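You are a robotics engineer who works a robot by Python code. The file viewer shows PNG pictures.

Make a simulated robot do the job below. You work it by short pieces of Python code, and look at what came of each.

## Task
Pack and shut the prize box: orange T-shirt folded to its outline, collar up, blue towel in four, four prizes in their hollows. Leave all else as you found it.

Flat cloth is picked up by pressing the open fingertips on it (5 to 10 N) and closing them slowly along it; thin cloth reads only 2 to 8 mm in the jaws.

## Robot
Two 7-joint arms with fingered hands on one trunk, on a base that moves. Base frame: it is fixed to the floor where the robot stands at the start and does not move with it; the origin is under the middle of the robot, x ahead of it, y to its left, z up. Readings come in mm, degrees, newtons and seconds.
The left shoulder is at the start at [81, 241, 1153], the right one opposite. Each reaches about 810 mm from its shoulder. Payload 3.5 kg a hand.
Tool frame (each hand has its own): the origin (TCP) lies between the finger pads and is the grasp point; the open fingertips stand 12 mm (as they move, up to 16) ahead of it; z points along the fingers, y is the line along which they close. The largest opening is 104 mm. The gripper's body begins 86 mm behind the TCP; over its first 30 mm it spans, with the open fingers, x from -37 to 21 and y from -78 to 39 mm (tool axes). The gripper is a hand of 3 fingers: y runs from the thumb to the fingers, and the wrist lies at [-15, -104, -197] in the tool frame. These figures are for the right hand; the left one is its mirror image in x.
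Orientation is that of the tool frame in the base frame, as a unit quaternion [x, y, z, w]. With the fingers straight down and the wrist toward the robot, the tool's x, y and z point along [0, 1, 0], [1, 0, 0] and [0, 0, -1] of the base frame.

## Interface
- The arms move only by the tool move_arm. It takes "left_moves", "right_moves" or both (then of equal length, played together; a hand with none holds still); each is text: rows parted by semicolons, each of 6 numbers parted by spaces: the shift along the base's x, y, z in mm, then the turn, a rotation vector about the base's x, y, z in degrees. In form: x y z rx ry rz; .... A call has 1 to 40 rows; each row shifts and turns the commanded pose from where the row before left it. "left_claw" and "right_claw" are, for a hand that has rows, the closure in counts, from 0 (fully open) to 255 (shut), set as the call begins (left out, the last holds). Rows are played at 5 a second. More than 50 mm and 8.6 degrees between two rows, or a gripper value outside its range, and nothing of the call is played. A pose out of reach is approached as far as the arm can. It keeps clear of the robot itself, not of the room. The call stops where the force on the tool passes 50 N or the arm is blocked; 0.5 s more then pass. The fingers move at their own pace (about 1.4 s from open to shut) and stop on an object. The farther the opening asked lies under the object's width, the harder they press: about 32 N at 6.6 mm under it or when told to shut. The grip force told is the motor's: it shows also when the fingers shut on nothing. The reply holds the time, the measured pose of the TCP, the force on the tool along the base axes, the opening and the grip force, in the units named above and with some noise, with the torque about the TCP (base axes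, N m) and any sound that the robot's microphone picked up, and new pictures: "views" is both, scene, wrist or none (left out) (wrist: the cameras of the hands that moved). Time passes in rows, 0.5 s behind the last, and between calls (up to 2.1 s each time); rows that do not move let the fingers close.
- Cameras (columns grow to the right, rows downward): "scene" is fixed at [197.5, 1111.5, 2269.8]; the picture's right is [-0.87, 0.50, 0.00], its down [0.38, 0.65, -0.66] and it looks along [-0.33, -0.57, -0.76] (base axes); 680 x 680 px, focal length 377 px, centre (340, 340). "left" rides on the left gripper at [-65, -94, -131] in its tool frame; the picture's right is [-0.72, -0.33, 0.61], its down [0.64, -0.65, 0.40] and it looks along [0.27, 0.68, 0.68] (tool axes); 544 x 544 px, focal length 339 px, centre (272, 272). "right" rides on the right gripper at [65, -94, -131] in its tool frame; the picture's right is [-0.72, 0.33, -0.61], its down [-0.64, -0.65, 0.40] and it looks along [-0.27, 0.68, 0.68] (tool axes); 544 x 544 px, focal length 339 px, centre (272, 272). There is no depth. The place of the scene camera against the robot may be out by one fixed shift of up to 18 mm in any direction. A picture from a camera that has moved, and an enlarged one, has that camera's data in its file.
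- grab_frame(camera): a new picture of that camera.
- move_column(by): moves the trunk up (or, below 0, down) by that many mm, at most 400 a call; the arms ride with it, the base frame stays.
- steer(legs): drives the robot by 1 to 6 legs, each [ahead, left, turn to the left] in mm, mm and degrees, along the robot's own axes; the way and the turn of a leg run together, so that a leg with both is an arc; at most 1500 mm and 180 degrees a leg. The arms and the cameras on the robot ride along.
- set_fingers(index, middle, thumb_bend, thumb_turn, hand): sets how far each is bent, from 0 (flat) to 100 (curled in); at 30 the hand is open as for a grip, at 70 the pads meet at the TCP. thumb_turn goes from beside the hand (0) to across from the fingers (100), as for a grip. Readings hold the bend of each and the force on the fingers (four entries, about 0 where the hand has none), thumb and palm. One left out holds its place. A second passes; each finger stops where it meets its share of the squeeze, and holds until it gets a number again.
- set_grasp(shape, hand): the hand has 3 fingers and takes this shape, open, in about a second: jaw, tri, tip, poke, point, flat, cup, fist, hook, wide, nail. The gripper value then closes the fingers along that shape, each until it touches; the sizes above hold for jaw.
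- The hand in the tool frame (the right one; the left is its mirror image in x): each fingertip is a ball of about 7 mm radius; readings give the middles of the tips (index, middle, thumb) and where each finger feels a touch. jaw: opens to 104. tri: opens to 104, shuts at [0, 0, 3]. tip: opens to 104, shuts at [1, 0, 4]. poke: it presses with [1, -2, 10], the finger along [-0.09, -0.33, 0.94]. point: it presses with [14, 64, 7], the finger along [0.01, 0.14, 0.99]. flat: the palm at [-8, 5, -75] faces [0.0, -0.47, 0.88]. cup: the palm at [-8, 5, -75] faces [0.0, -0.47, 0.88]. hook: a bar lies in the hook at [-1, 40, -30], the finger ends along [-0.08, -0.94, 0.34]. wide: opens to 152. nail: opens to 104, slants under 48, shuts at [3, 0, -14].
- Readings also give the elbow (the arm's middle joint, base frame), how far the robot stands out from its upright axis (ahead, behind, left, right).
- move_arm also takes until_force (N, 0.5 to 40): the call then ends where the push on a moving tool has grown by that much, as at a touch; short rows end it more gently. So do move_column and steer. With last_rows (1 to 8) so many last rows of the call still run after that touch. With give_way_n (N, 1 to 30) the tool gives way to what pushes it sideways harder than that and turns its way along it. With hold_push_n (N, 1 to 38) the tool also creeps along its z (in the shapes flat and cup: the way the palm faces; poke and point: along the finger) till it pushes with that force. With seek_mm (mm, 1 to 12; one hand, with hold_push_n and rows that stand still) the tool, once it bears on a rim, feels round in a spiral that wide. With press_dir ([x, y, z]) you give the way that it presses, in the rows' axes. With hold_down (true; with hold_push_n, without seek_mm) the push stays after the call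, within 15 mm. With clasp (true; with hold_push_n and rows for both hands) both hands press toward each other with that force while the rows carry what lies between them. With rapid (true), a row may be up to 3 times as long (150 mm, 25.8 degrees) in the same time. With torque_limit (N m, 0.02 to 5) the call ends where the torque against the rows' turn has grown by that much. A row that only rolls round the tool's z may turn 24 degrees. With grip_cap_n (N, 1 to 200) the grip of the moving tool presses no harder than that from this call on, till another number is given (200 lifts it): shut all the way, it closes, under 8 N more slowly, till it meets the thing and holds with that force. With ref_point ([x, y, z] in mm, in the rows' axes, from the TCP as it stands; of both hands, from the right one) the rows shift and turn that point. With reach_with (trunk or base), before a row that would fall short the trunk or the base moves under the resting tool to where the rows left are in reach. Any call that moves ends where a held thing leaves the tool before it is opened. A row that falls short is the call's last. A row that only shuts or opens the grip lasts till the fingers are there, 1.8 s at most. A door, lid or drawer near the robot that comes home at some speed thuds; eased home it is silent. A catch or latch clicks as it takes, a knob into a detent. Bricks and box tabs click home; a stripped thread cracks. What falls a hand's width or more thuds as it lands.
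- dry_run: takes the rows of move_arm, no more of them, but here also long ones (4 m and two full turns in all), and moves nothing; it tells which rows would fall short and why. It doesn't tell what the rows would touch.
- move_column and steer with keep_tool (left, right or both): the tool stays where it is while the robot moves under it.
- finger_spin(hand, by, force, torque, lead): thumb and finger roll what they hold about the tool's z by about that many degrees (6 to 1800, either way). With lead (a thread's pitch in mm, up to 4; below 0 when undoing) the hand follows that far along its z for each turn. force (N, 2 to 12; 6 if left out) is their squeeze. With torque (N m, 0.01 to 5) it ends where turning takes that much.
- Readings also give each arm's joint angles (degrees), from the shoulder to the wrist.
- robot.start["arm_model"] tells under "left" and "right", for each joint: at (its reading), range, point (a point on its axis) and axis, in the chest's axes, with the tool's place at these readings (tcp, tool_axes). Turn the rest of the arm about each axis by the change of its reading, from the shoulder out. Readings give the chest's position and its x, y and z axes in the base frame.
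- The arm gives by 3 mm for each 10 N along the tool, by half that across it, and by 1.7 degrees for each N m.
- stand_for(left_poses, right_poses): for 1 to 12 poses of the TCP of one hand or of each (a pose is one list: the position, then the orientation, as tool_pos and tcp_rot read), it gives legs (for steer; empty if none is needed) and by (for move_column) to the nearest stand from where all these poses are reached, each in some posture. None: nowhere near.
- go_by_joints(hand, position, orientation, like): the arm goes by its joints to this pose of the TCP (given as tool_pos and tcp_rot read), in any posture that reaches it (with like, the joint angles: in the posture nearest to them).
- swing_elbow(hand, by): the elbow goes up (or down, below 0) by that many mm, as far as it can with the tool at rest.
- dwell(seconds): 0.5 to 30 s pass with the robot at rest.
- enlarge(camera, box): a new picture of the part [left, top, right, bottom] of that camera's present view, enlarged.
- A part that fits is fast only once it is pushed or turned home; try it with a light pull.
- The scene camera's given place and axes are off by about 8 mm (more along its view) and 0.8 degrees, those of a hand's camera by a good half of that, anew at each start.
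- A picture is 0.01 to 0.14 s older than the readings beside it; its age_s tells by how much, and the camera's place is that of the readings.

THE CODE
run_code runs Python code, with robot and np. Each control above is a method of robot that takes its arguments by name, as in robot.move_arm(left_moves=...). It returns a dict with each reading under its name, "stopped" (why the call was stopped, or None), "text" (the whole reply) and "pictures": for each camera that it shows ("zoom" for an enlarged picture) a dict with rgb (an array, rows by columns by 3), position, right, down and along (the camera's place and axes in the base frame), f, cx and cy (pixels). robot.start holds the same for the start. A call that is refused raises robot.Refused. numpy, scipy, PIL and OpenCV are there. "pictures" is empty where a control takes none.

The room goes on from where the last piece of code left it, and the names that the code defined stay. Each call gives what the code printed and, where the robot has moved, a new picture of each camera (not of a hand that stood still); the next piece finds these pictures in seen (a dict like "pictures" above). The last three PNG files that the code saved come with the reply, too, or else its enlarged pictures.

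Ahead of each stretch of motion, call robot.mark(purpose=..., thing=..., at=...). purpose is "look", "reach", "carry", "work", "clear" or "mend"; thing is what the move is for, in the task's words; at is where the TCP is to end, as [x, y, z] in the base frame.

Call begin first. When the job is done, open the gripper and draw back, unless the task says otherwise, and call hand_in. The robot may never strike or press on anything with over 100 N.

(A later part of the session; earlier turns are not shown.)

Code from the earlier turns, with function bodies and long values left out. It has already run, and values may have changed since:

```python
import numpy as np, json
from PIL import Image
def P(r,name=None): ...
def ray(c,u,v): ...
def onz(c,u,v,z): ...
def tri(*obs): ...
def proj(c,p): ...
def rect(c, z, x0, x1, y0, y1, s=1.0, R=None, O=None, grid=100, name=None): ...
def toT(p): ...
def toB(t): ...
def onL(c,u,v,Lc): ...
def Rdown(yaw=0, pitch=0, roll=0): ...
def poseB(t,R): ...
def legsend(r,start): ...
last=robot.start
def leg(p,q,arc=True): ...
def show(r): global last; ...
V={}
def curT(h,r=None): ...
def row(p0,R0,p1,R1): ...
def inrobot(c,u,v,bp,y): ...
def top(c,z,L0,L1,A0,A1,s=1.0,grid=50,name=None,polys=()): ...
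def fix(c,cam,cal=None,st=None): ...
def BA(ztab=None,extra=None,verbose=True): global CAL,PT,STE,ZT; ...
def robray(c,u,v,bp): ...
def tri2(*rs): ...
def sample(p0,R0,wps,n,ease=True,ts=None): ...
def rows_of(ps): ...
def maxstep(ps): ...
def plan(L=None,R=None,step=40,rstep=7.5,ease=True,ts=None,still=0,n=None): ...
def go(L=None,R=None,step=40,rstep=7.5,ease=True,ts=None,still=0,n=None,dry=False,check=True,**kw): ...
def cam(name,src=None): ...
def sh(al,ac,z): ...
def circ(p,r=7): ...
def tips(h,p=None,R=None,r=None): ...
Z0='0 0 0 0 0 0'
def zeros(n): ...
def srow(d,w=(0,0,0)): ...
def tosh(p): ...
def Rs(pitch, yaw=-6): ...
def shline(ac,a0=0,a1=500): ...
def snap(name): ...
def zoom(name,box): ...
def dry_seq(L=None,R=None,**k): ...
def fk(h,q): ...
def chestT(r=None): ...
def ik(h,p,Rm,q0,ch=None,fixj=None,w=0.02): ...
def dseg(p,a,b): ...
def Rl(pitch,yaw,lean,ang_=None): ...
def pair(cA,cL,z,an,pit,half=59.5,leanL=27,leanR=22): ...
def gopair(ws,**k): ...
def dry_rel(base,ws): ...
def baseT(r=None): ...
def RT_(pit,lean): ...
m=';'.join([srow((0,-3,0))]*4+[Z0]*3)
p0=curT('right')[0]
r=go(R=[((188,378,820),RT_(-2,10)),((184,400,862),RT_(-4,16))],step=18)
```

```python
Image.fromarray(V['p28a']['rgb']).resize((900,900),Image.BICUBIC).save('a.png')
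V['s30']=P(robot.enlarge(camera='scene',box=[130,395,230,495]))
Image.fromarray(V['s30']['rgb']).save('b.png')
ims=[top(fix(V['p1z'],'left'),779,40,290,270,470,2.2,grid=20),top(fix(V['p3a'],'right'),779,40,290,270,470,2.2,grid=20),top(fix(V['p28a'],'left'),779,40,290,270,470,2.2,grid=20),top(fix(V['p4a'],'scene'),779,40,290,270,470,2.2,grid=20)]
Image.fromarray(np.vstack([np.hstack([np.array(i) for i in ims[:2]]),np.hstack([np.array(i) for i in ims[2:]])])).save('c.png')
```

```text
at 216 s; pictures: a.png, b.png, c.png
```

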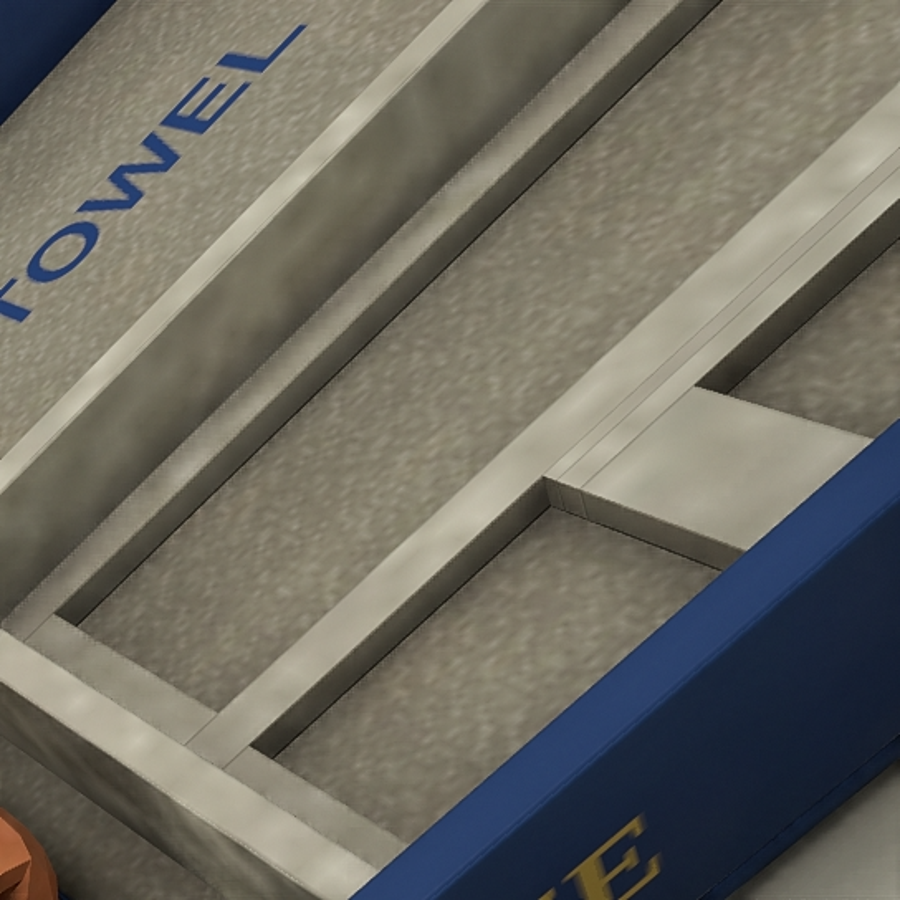

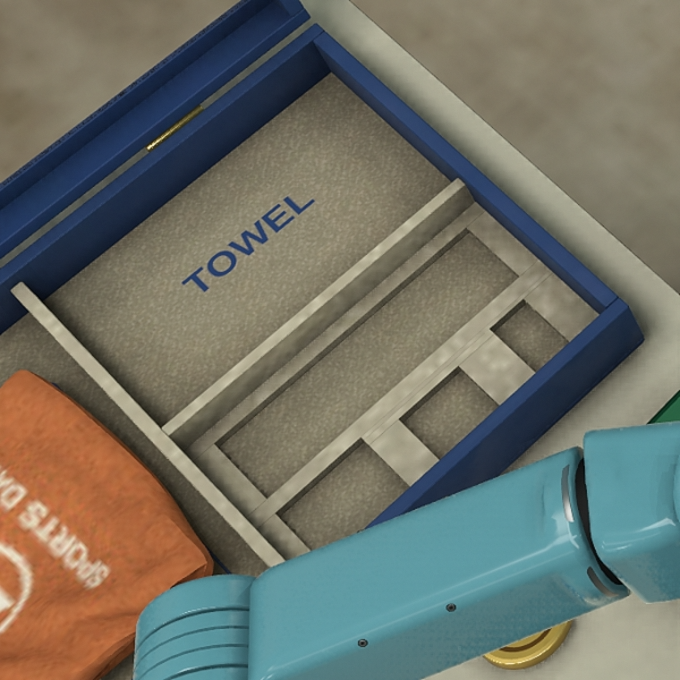

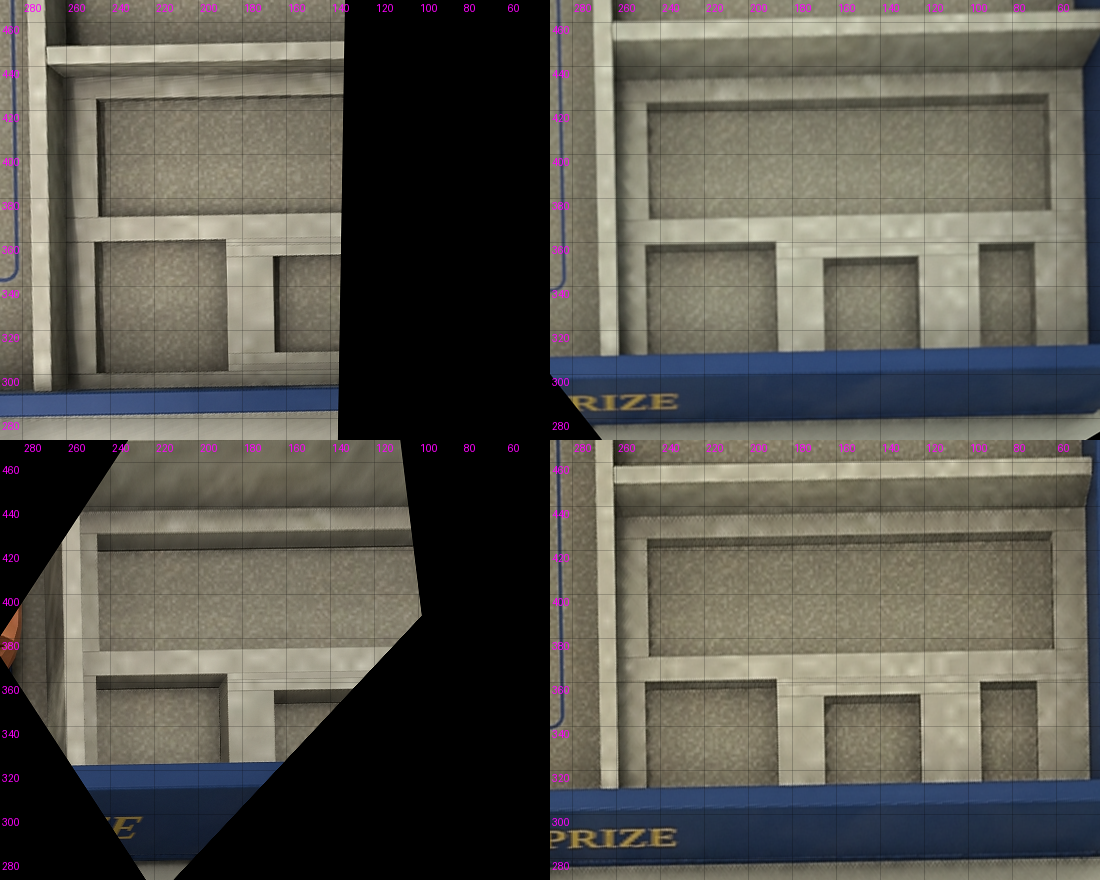

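```python
robot.mark(purpose='reach',thing='blue towel, at its last fold',at=list(toB((192,459,780))))
RG=RT_(-12,29)
r=go(R=[((190,445,835),RT_(-9,25)),((191,459,805),RG),((191,459,780.5),RG)],step=18,right_claw=172,still=1)
print(np.array(tips('right')))
top(snap('right'),772,320,540,90,290,3.5,name='a.png',polys=[circ(t) for t in tips('right')])
```

```text
t 218.5 stop None base [-364.3  482.8    0. ] chest [-303.4  480.7 1149.9] travel [-245.0, 509.0]
  left [126.4 790.7 963.8] F [-0.4 -0.2 -0.7] w 19.3 gf 0.2 ff [0.0, 0.0, 0.0, 0.1, 0.1, 0.0] j [99.3, 74.5, -86.0, 125.6, 61.8, -70.1, 56.0] elb [-175.5 1002.5 1145.1]
  right [190.7 459.1 780. ] F [ 0.4 -0.   0.7] w 34.7 gf 0.1 ff [0.1, 0.0, 0.0, 0.0, 0.0, 0.1] j [86.1, 21.9, -103.8, 91.0, 49.0, -40.9, -7.6] elb [  -0.3  155.6 1073.3]
[[189.3 481.1 768.9]
 [203.7 481.1 778.1]
 [189.4 433.6 782. ]]
at 218 s; pictures: scene, right, a.png
```

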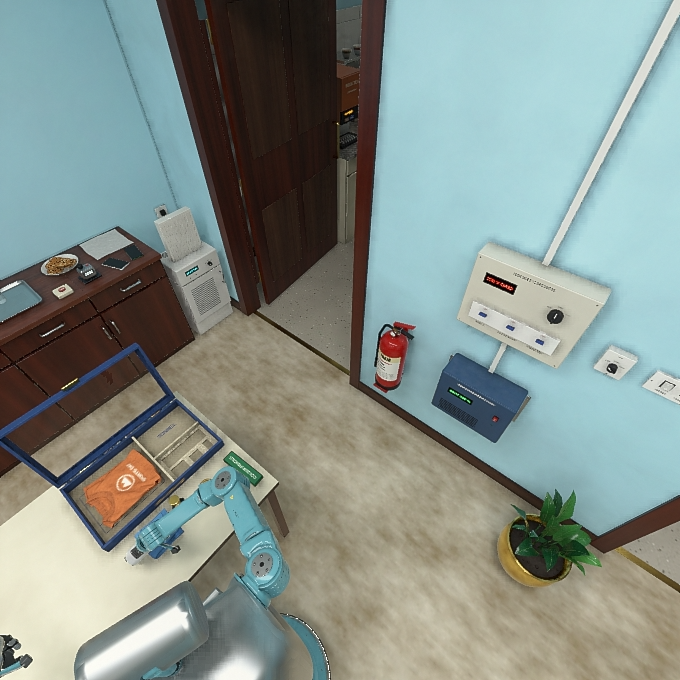

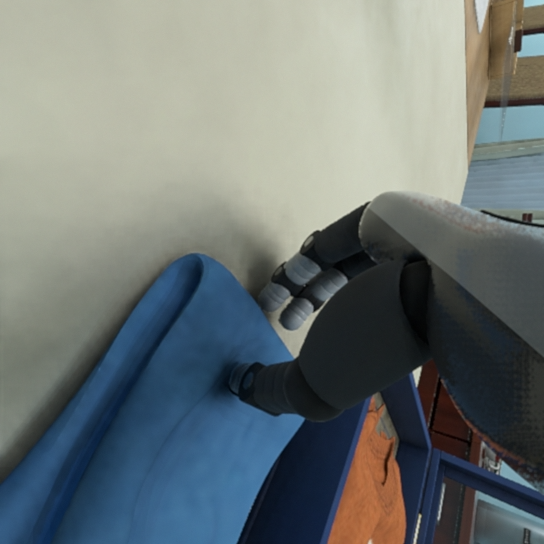

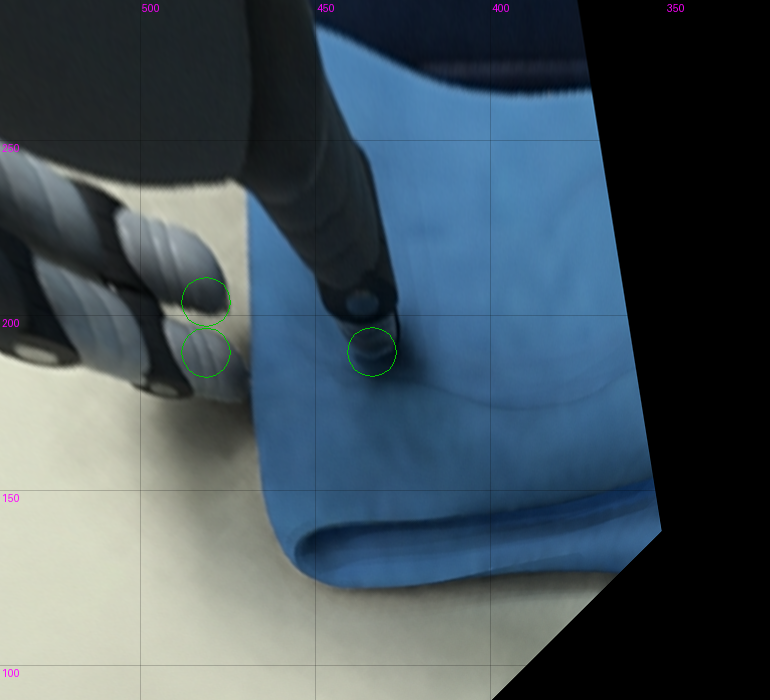

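```python
r=robot.move_arm(right_moves=';'.join([srow((0,0.5,0.1))]*3+[Z0]*3),right_claw=255,grip_cap_n=7.5);show(r)
r=robot.move_arm(right_moves=zeros(2),right_claw=255,grip_cap_n=25);show(r)
print(r['right_fingertips'])
Image.fromarray(zoom('right',[110,220,370,480])['rgb']).save('b.png')
robot.mark(purpose='carry',thing='blue towel, into its compartment',at=list(toB((520,195,797))))
r=go(R=[((191,455,805),RT_(-9,29)),((191,432,850),RT_(-4,29))],step=12)
```

```text
t 220.6 stop None base [-364.3  482.8    0. ] chest [-303.6  480.7 1149.9] travel [-245.0, 509.0]
  left [126.2 790.8 963.8] F [0.4 0.1 1. ] w 19.3 gf 0.1 ff [0.1, 0.0, 0.1, 0.0, 0.0, 0.0] j [99.3, 74.5, -86.0, 125.6, 61.8, -70.1, 56.0] elb [-175.5 1002.5 1145.1]
  right [190.  460.2 781.9] F [-0.2  0.5  0.8] w 0.2 gf 7.5 ff [0.1, 0.0, 0.0, 0.1, 0.0, 0.0] j [86.1, 21.7, -103.7, 90.9, 49.0, -41.1, -7.5] elb [  -1.9  155.1 1071.7]
t 221.6 stop None base [-364.3  482.8    0. ] chest [-303.5  480.6 1149.9] travel [-245.0, 509.0]
  left [126.3 790.7 963.8] F [0.5 0.3 0.6] w 19.3 gf 0.1 ff [0.1, 0.0, 0.0, 0.1, 0.1, 0.0] j [99.3, 74.5, -86.0, 125.6, 61.8, -70.2, 56.0] elb [-175.5 1002.5 1145.1]
  right [190.  459.9 781.7] F [-0.6  0.5  1.2] w 0.2 gf 24.8 ff [0.0, 0.0, 0.1, 0.0, 0.0, 0.1] j [86.1, 21.7, -103.7, 91.0, 49.0, -41.1, -7.5] elb [  -1.9  155.1 1071.7]
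[[7.3, 3.2, 4.2], [-11.8, 0.2, 4.3], [-1.1, -13.1, 4.1]]
t 223.5 stop None base [-364.3  482.8    0. ] chest [-303.5  480.6 1150.1] travel [-245.0, 509.0]
  left [126.3 790.7 963.8] F [ 0.  -0.2 -0.6] w 19.3 gf 0.2 ff [0.0, 0.0, 0.0, 0.1, 0.0, 0.0] j [99.3, 74.5, -86.0, 125.6, 61.8, -70.1, 56.0] elb [-175.5 1002.5 1145.1]
  right [190.5 432.4 851.2] F [1.2 0.3 0.3] w 0.2 gf 24.4 ff [0.0, 0.1, 0.0, 0.1, 0.0, 0.0] j [94.2, 32.8, -103.4, 100.4, 62.7, -34.3, -18.1] elb [ -15.   100.9 1114.6]
at 224 s; pictures: scene, right, b.png
```

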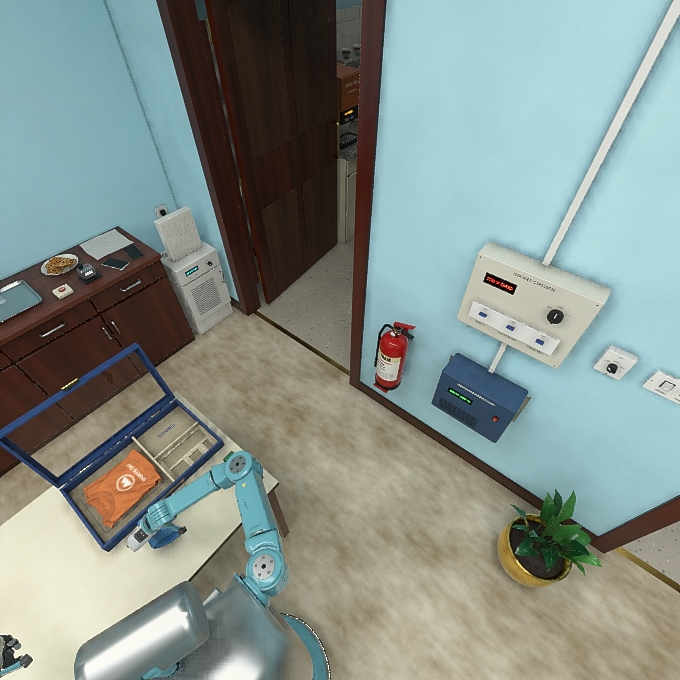

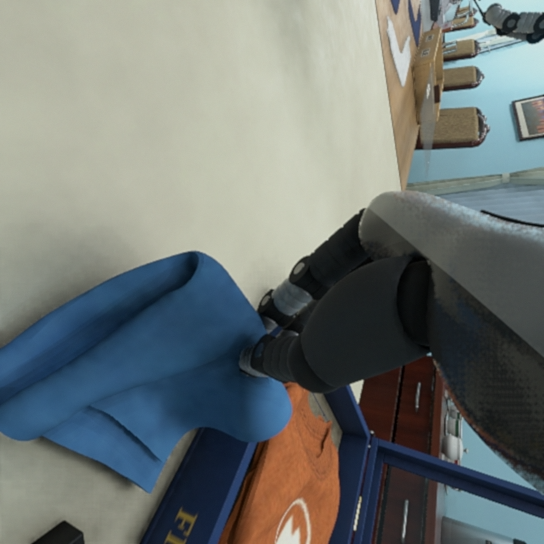

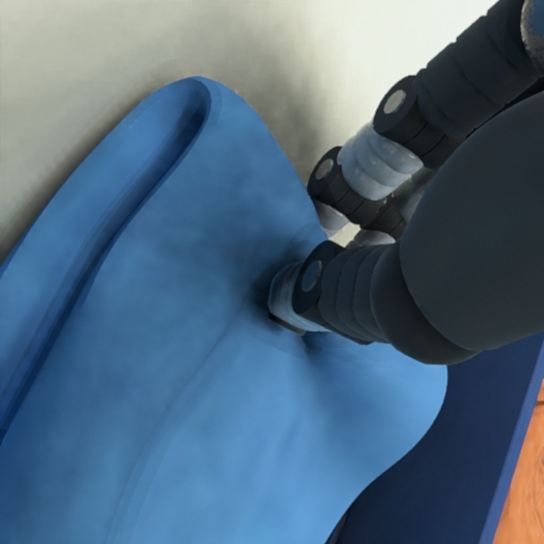

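```python
r=go(R=[((191,412,900),RT_(0,29)),((195,405,965),RT_(0,29))],step=20)
Image.fromarray(zoom('scene',[110,470,220,580])['rgb']).save('a.png')
r=robot.steer(legs=[leg(baseT(),np.array([-186,290,0.]))],until_force=15);show(r)
Image.fromarray(zoom('scene',[100,380,230,510])['rgb']).save('b.png')
```

```text
t 225.7 stop None base [-364.3  482.8    0. ] chest [-303.1  481.3 1151.6] travel [-245.0, 509.0]
  left [126.4 790.7 963.7] F [-0.4 -0.5 -0.4] w 19.3 gf 0.0 ff [0.0, 0.1, 0.1, 0.1, 0.1, 0.0] j [99.1, 74.4, -86.1, 125.5, 61.6, -70.0, 56.1] elb [-175.1 1004.8 1149.5]
  right [195.5 403.6 963.9] F [-0.3  0.3 -0.6] w 0.2 gf 24.8 ff [0.0, 0.0, 0.0, 0.0, 0.0, 0.0] j [105.8, 40.9, -98.4, 104.6, 86.1, -39.2, -32.7] elb [ -38.4   64.6 1167.7]
t 231.8 stop None base [-191.4  288.6   -0.2] chest [-128.   289.1 1152.1] travel [-246.0, 508.0]
  left [303.5 597.6 964.8] F [-0.4 -0.4  0. ] w 19.3 gf 0.0 ff [0.0, 0.0, 0.0, 0.0, 0.1, 0.1] j [99.1, 74.4, -86.1, 125.5, 61.6, -70.0, 56.1] elb [   1.5  814.1 1151.7]
  right [370.5 210.  963.6] F [-0.7  0.1 -0.1] w 0.2 gf 25.2 ff [0.0, 0.1, 0.1, 0.0, 0.1, 0.1] j [105.8, 40.8, -98.4, 104.6, 86.1, -39.1, -32.7] elb [ 138.3 -127.  1167.1]
at 232 s; pictures: scene, right, left, a.png, b.png
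```

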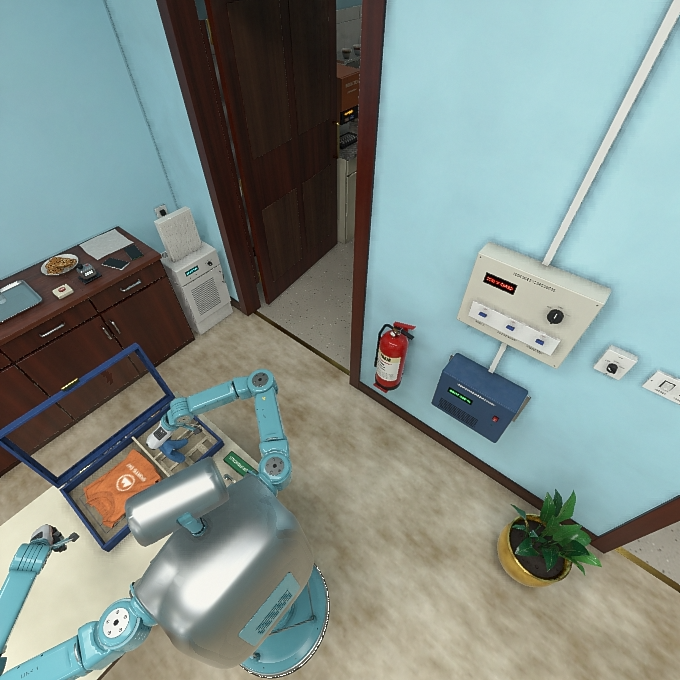

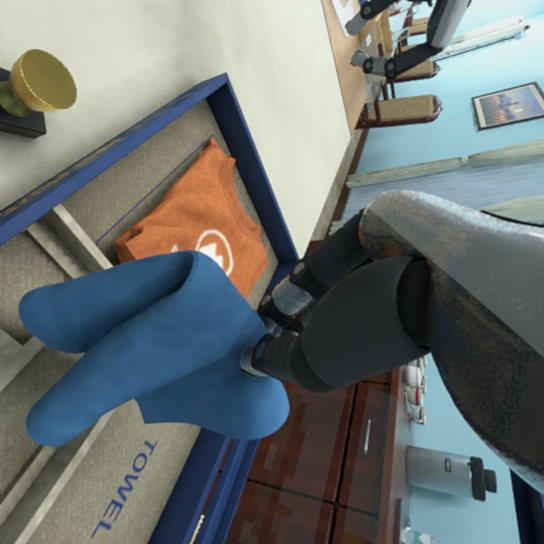

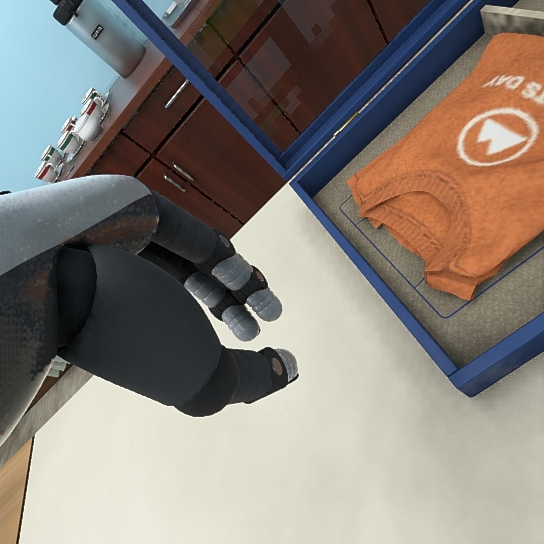

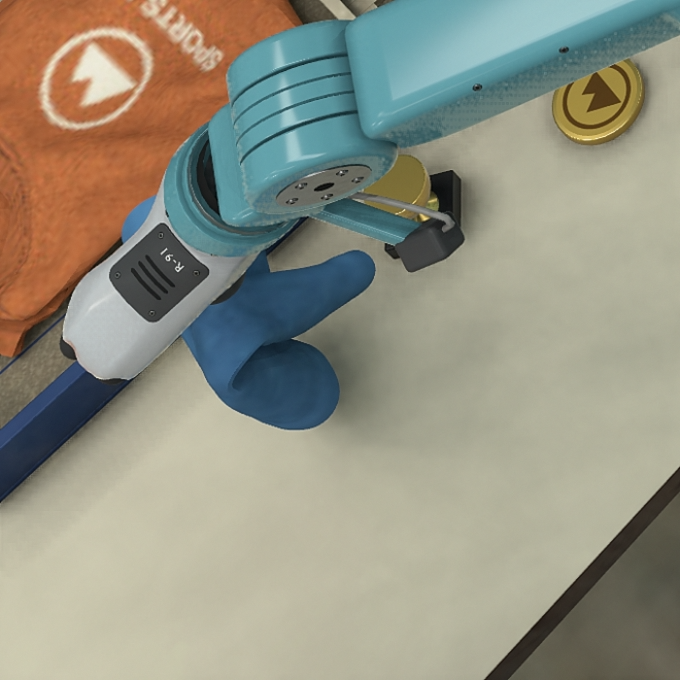

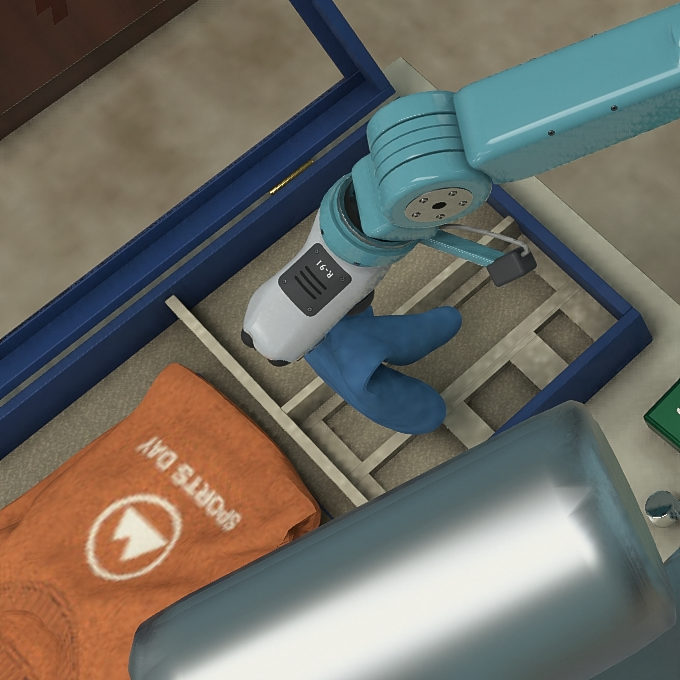

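```python
zs=zoom('scene',[100,380,230,510]);cr=snap('right')
for n,p,q in [('bottom near',(440,412),(22,312)),('top near',(458,318),(32,432)),('fold near',(366,388),(194,254))]:
    x,e=tri((zs,*p),(cr,*q));print(n,toT(x),e)
print(curT('right')[0])
o,d=ray(cr,146,423)
for s in(180,200,220,240):print(toT(o+d*s))
o,d=ray(cr,285,420)
for s in(160,180,200,220):print('far fold',toT(o+d*s))
dry_seq(R=[((520,100,930),RT_(-10,29)),((520,110,872),RT_(-12,29)),((520,160,830),RT_(-15,29)),((520,200,797),RT_(-15,29))])
dry_seq(R=[((520,100,930),RT_(-10,33)),((520,110,872),RT_(-12,33)),((520,160,830),RT_(-15,33)),((520,200,797),RT_(-15,33))])
```

```text
bottom near [323.5 184.8 834.7] [2.9 2.9]
top near [351.4 136.1 876.2] [2.1 2.1]
fold near [315.2 215.8 942.4] [0.5 0.5]
[370.5 210.  963.6]
[364.5 155.7 921.1]
[378.  160.3 907. ]
[391.4 164.9 892.9]
[404.9 169.4 878.8]
far fold [376.7 173.8 981.7]
far fold [393.3 181.2 973.4]
far fold [410.  188.6 965.2]
far fold [426.6 195.9 956.9]
every row is in reach
every row is in reach
at 234 s; pictures: scene, 368_zoom.png
```

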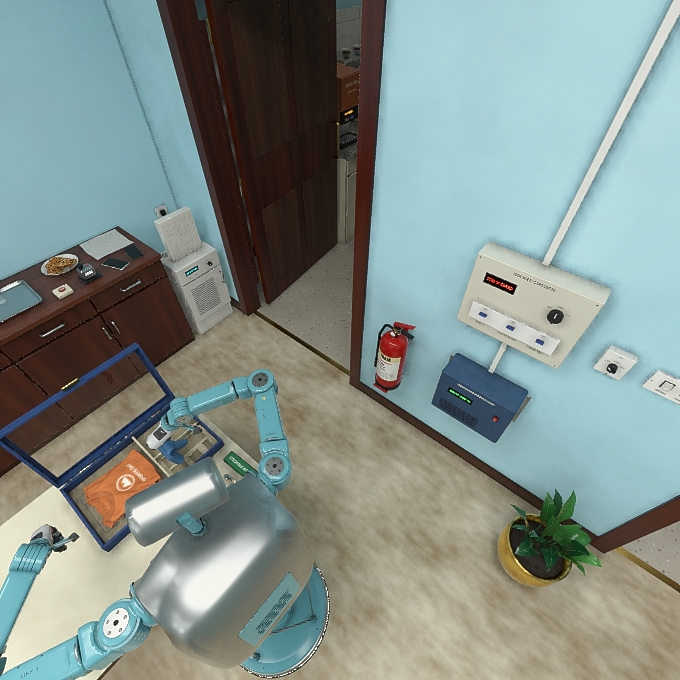

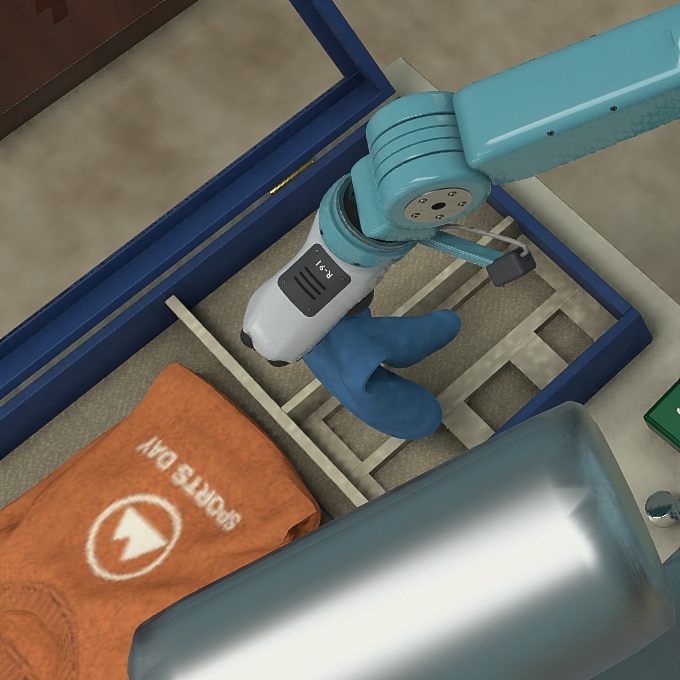

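```python
r=go(R=[((450,178,968),RT_(-6,29)),((515,150,955),RT_(-12,29)),((520,146,905),RT_(-15,29)),((520,160,868),RT_(-16,29))],step=20)
Image.fromarray(zoom('scene',[110,380,220,490])['rgb']).save('b.png')
```

```text
t 238.2 stop None base [-191.4  288.6   -0.2] chest [-128.   289.7 1152.3] travel [-246.0, 508.0]
  left [303.6 598.1 964.6] F [-0.2 -0.   0.8] w 19.3 gf 0.1 ff [0.0, 0.0, 0.1, 0.0, 0.0, 0.0] j [99.1, 74.4, -86.1, 125.5, 61.6, -70.0, 56.1] elb [   1.5  814.1 1151.7]
  right [520.2 159.4 866.5] F [-0.9 -0.5 -0.4] w 0.2 gf 24.9 ff [0.0, 0.0, 0.1, 0.0, 0.0, 0.0] j [94.9, 17.8, -98.5, 52.2, 95.6, -44.0, -62.7] elb [ 182.9  -19.9 1118. ]
at 238 s; pictures: scene, right, b.png
```

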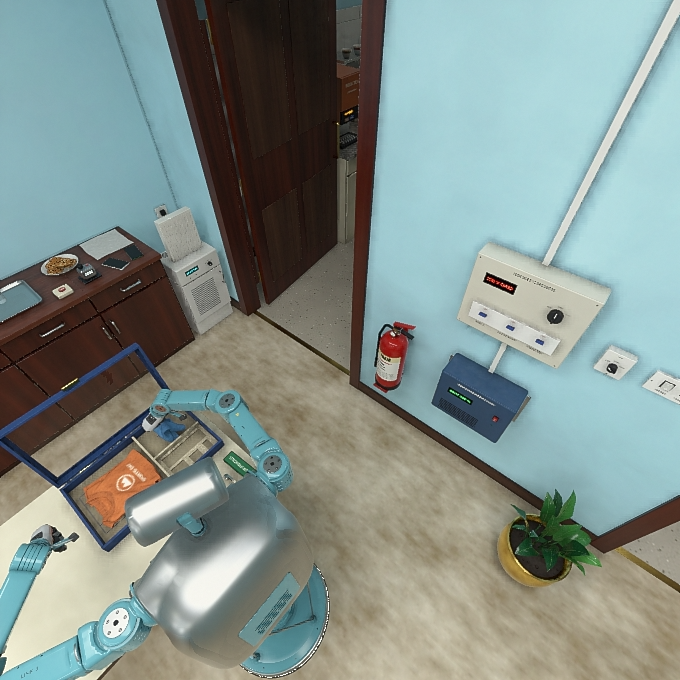

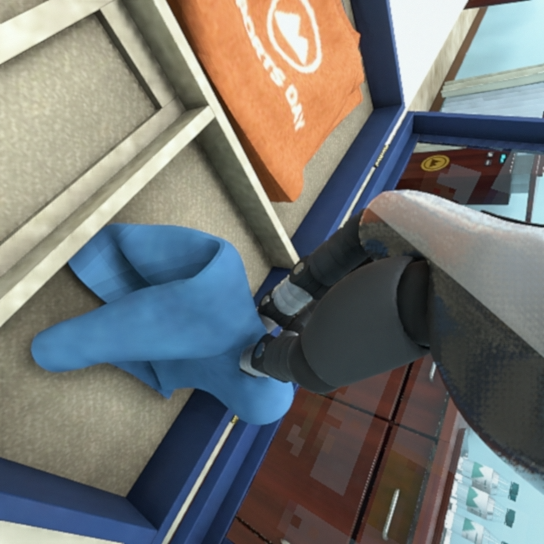

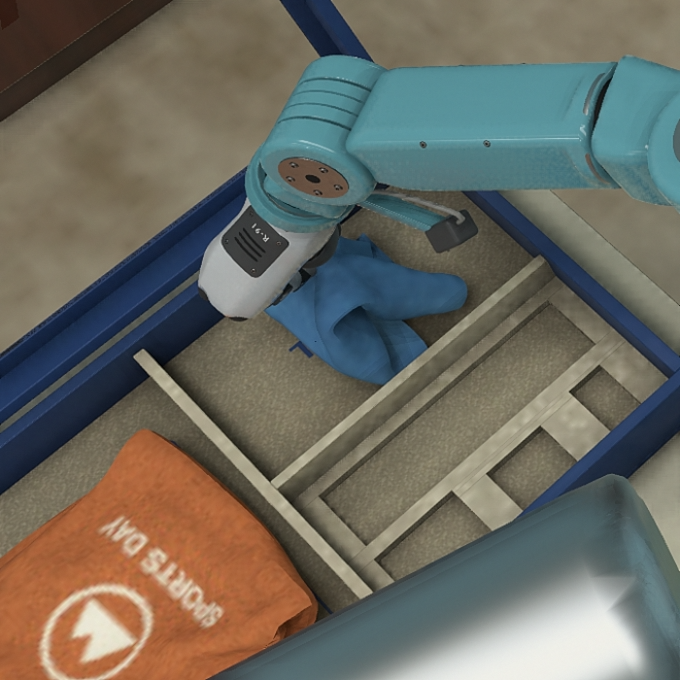

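```python
cr=snap('right');print(toT(onz(cr,68,264,774)),toT(onz(cr,166,398,775)))
r=go(R=[((521,190,838),RT_(-15,29)),((521,210,812),RT_(-12,29)),((521,213,796),RT_(-10,29))],step=11)
Image.fromarray(zoom('scene',[110,380,220,490])['rgb']).save('b.png')
top(snap('right'),780,30,290,420,620,3,name='a.png')
```

```text
[453.4 138.9 774. ] [568.6 114.1 775. ]
t 240.9 stop None base [-191.4  288.6   -0.2] chest [-128.3  289.4 1152.4] travel [-246.0, 508.0]
  left [303.4 597.9 964.8] F [-0.7 -0.3  0.2] w 19.3 gf 0.1 ff [0.0, 0.1, 0.1, 0.1, 0.1, 0.0] j [99.1, 74.4, -86.1, 125.5, 61.6, -69.9, 56.1] elb [   1.5  814.1 1151.7]
  right [520.  214.4 797.8] F [ 1.1 -1.1  2.6] w 0.2 gf 24.8 ff [0.0, 0.0, 0.1, 0.0, 0.0, 0.1] j [84.0, 6.7, -90.8, 34.7, 99.9, -39.3, -77.9] elb [ 180.3   41.4 1064.4]
at 241 s; pictures: scene, right, b.png, a.png
```

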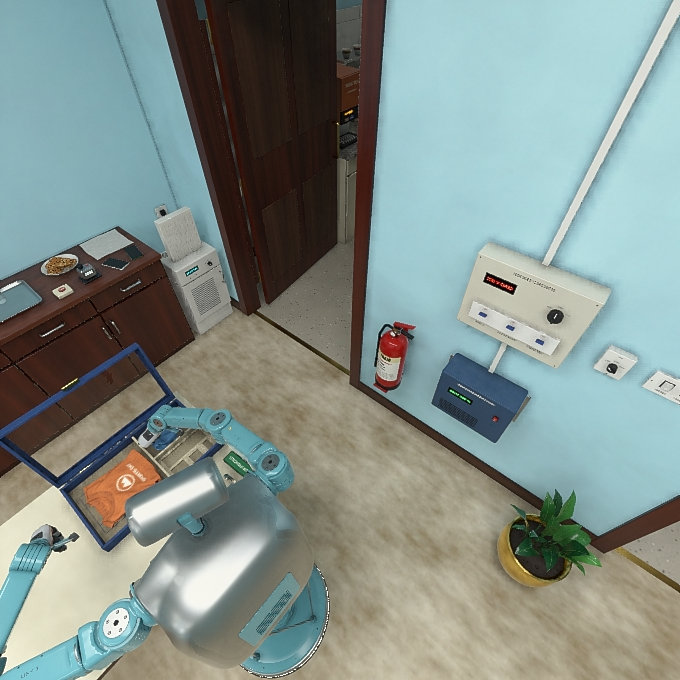

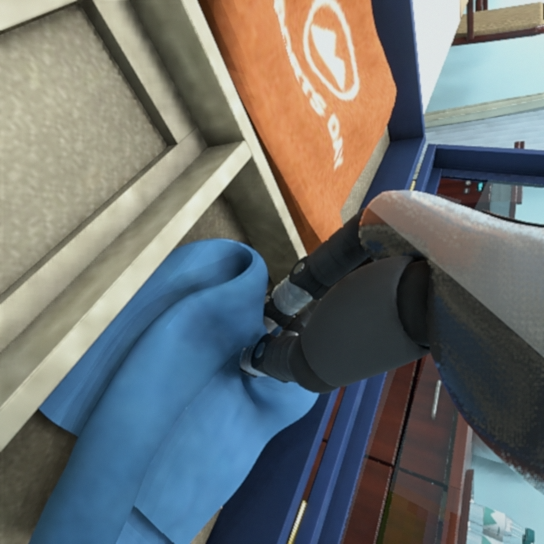

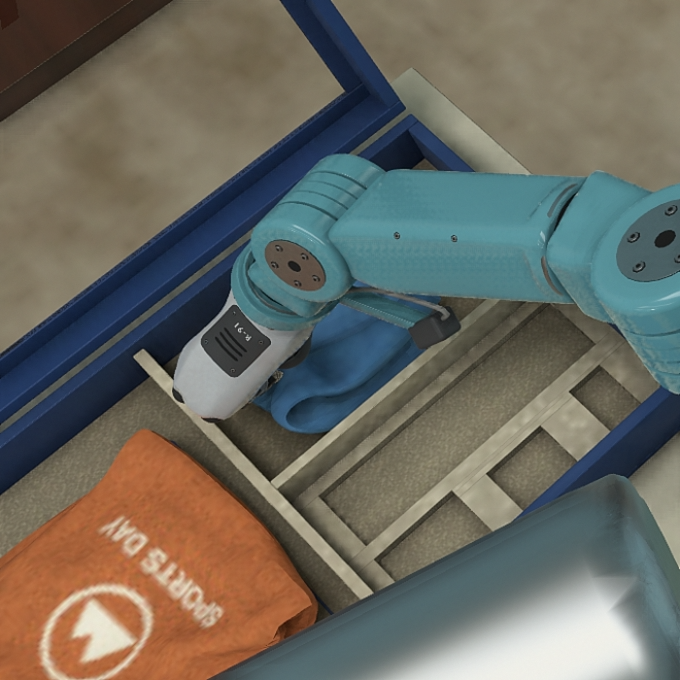

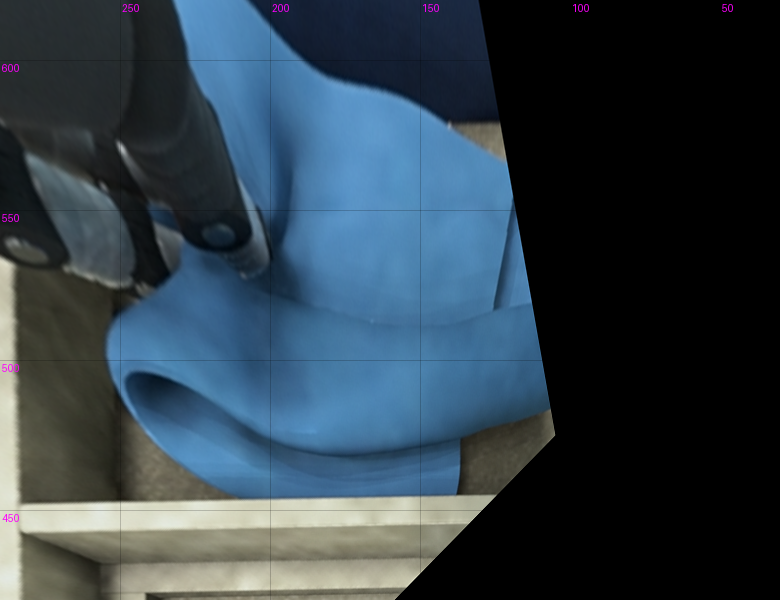

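```python
print(curT('right'),curT('left'),baseT())
```

```text
(array([520. , 214.4, 797.8]), array([[-0.9,  0.1,  0.5],
       [-0. ,  1. , -0.2],
       [-0.5, -0.2, -0.9]])) (array([303.4, 597.9, 964.8]), array([[-0.,  1., -0.],
       [ 1.,  0., -0.],
       [-0., -0., -1.]])) [-191.4  288.6   -0.2]
at 241 s; pictures: none, as the robot has not moved
```

```python
p,Rr=curT('right')
print(tips('right'))
robot.mark(purpose='clear',thing='blue towel',at=list(toB([470,200,940])))
r=robot.move_arm(right_moves=zeros(3),right_claw=200);show(r)
print(tips('right'))
```

```text
[array([517.3, 217. , 790.7]), array([532.4, 213.8, 799.8]), array([522.2, 202.2, 796.9])]
t 242.7 stop None base [-191.4  288.6   -0.2] chest [-128.1  289.5 1152.3] travel [-246.0, 508.0]
  left [303.4 598.  964.7] F [0.3 0.4 0.3] w 19.3 gf 0.0 ff [0.0, 0.0, 0.0, 0.0, 0.1, 0.0] j [99.1, 74.4, -86.1, 125.5, 61.6, -69.9, 56.1] elb [   1.5  814.1 1151.7]
  right [519.5 214.4 797.3] F [-0.1  0.   0.7] w 17.8 gf 5.4 ff [0.0, 0.1, 0.1, 0.0, 0.0, 0.0] j [83.9, 6.7, -90.8, 34.7, 99.9, -39.3, -77.9] elb [ 183.1   41.6 1065.1]
[array([516.6, 228. , 790.2]), array([531.4, 227.7, 799.2]), array([518.5, 206.5, 796.3])]
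at 243 s; pictures: scene, right
```

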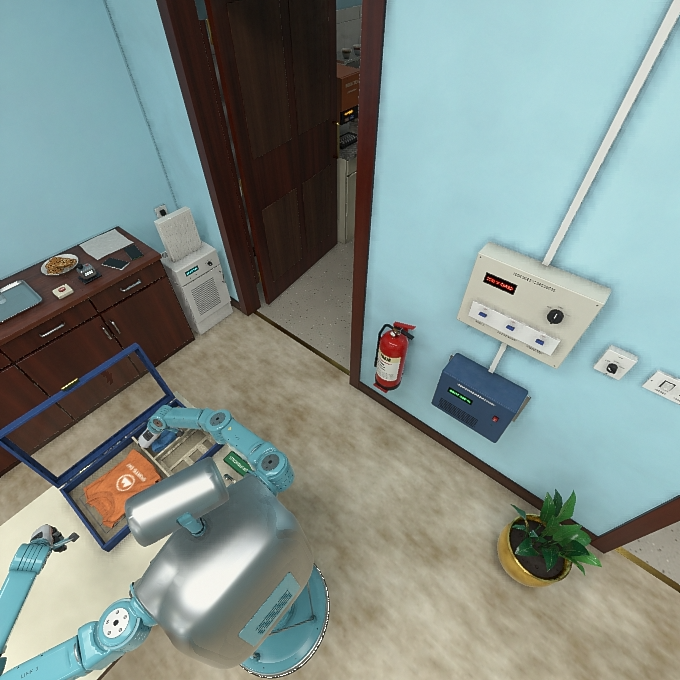

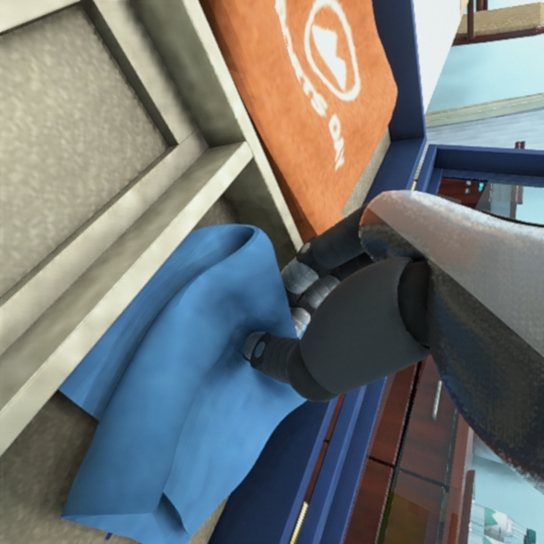

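```python
p,Rr=curT('right')
r=go(R=[(p+[-6,3,25],None),(p+[-40,0,110],None)],step=25)
c=snap('right');top(c,785,20,300,400,640,2.5,name='a.png',grid=20)
cs=zoom('scene',[90,380,270,560])
Image.fromarray(cs['rgb']).save('b.png')
```

```text
t 244.3 stop None base [-191.4  288.6   -0.2] chest [-128.   289.6 1152.3] travel [-246.0, 508.0]
  left [303.6 598.1 964.5] F [0.3 0.8 0.1] w 19.3 gf 0.1 ff [0.0, 0.1, 0.1, 0.0, 0.1, 0.1] j [99.1, 74.4, -86.1, 125.5, 61.6, -69.9, 56.1] elb [   1.5  814.1 1151.7]
  right [480.8 215.8 906.7] F [-0.1  0.  -0.4] w 16.2 gf 0.8 ff [0.0, 0.0, 0.0, 0.0, 0.1, 0.0] j [100.2, 21.0, -100.2, 68.3, 93.3, -42.1, -50.0] elb [ 181.7  -31.6 1142. ]
at 245 s; pictures: scene, right, a.png, b.png
```

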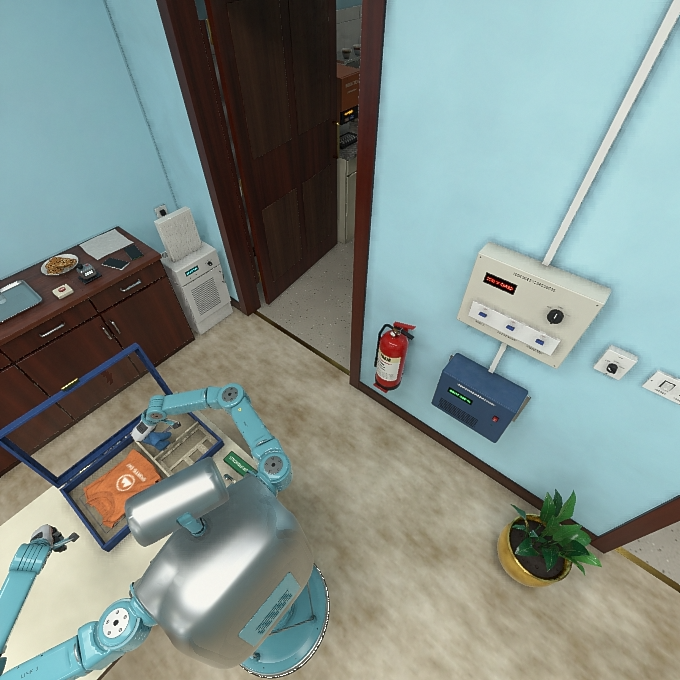

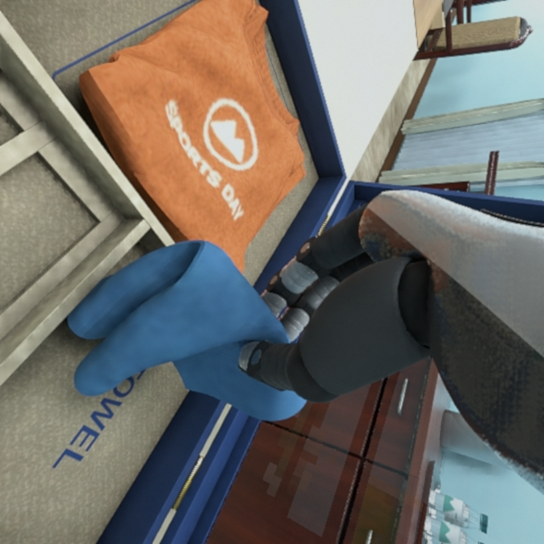

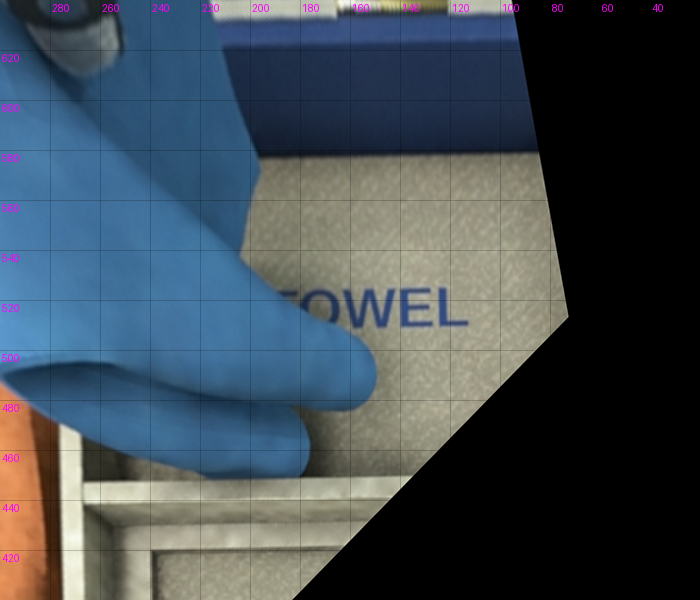

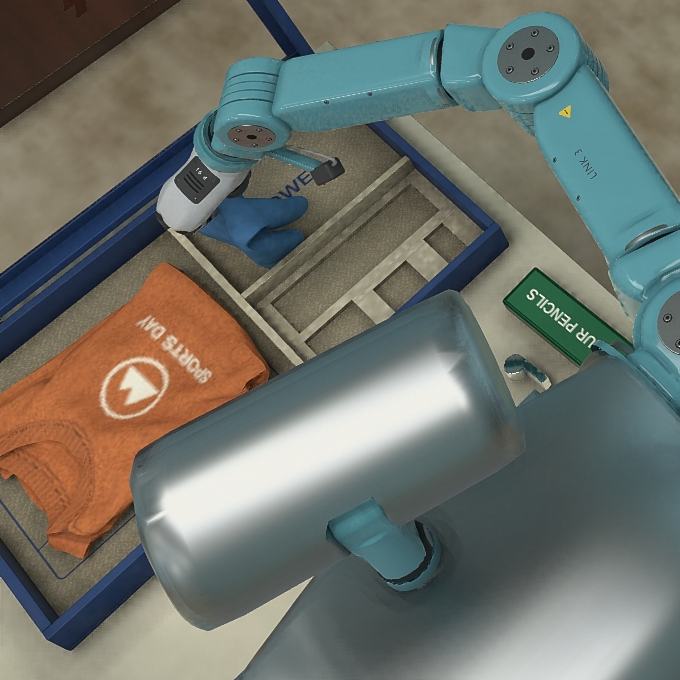

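```python
cs=zoom('scene',[125,400,195,470]);Image.fromarray(cs['rgb']).save('b.png')
cl=snap('left');Image.fromarray(cl['rgb']).save('a.png')
c=snap('right');Image.fromarray(c['rgb']).resize((1088,1088),Image.LANCZOS).save('c.png')
print(tips('right'))
print(last['text'])
```

```text
[array([478.7, 230.8, 898.2]), array([494.1, 230.7, 906.4]), array([479.7, 202.6, 906.7])]
time: 244.3
left_tool_pos: [798.5, 444.1, 964.5]
left_tcp_rot: [0.984, 0.178, -0.002, 0.0]
left_force: [0.9, 0.0, 0.1]
left_ft_torque: [-0.01, 0.0, -0.01]
left_grip_width: 19.3
left_finger_force: 0.1
left_shape: jaw
left_bend: [64.0, 64.0, 63.0, 100.0]
left_finger forces: [0.0, 0.1, 0.1, 0.0, 0.1, 0.1]
left_fingertips: [[-6.1, 15.9, 3.9], [11.4, 14.6, 4.0], [0.2, -16.1, 2.7]]
left_joint angles: [99.1, 74.4, -86.1, 125.5, 61.6, -69.9, 56.1]
left_elbow: [895.1, 802.7, 1151.7]
right_tool_pos: [502.5, 144.2, 906.7]
right_tcp_rot: [0.567, 0.78, -0.214, 0.155]
right_force: [0.0, 0.1, -0.4]
right_ft_torque: [0.03, 0.03, 0.02]
right_grip_width: 16.2
right_finger_force: 0.8
right_shape: jaw
right_bend: [64.0, 64.0, 65.0, 100.0]
right_finger forces: [0.0, 0.0, 0.0, 0.0, 0.1, 0.0]
right_fingertips: [[5.9, 15.9, 3.6], [-11.5, 15.8, 3.9], [1.0, -13.1, 1.8]]
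right_joint angles: [100.2, 21.0, -100.2, 68.3, 93.3, -42.1, -50.0]
right_elbow: [166.0, 337.7, 1142.0]
right joints allow a turn about the tool's z of: [10.0, -40.0]
trunk travel left (down, up): [-246.0, 508.0]
robot x, y, heading: [335.3, 799.4, -69.6]
stands out: [696.0, 240.0, 589.0, 394.0]
chest position: [358.4, 740.3, 1152.3]
chest axes: [[0.3421, -0.9233, -0.1746], [0.9377, 0.3474, 0.0], [0.0606, -0.1637, 0.9846]]
at 246 s; pictures: b.png, a.png, c.png
```

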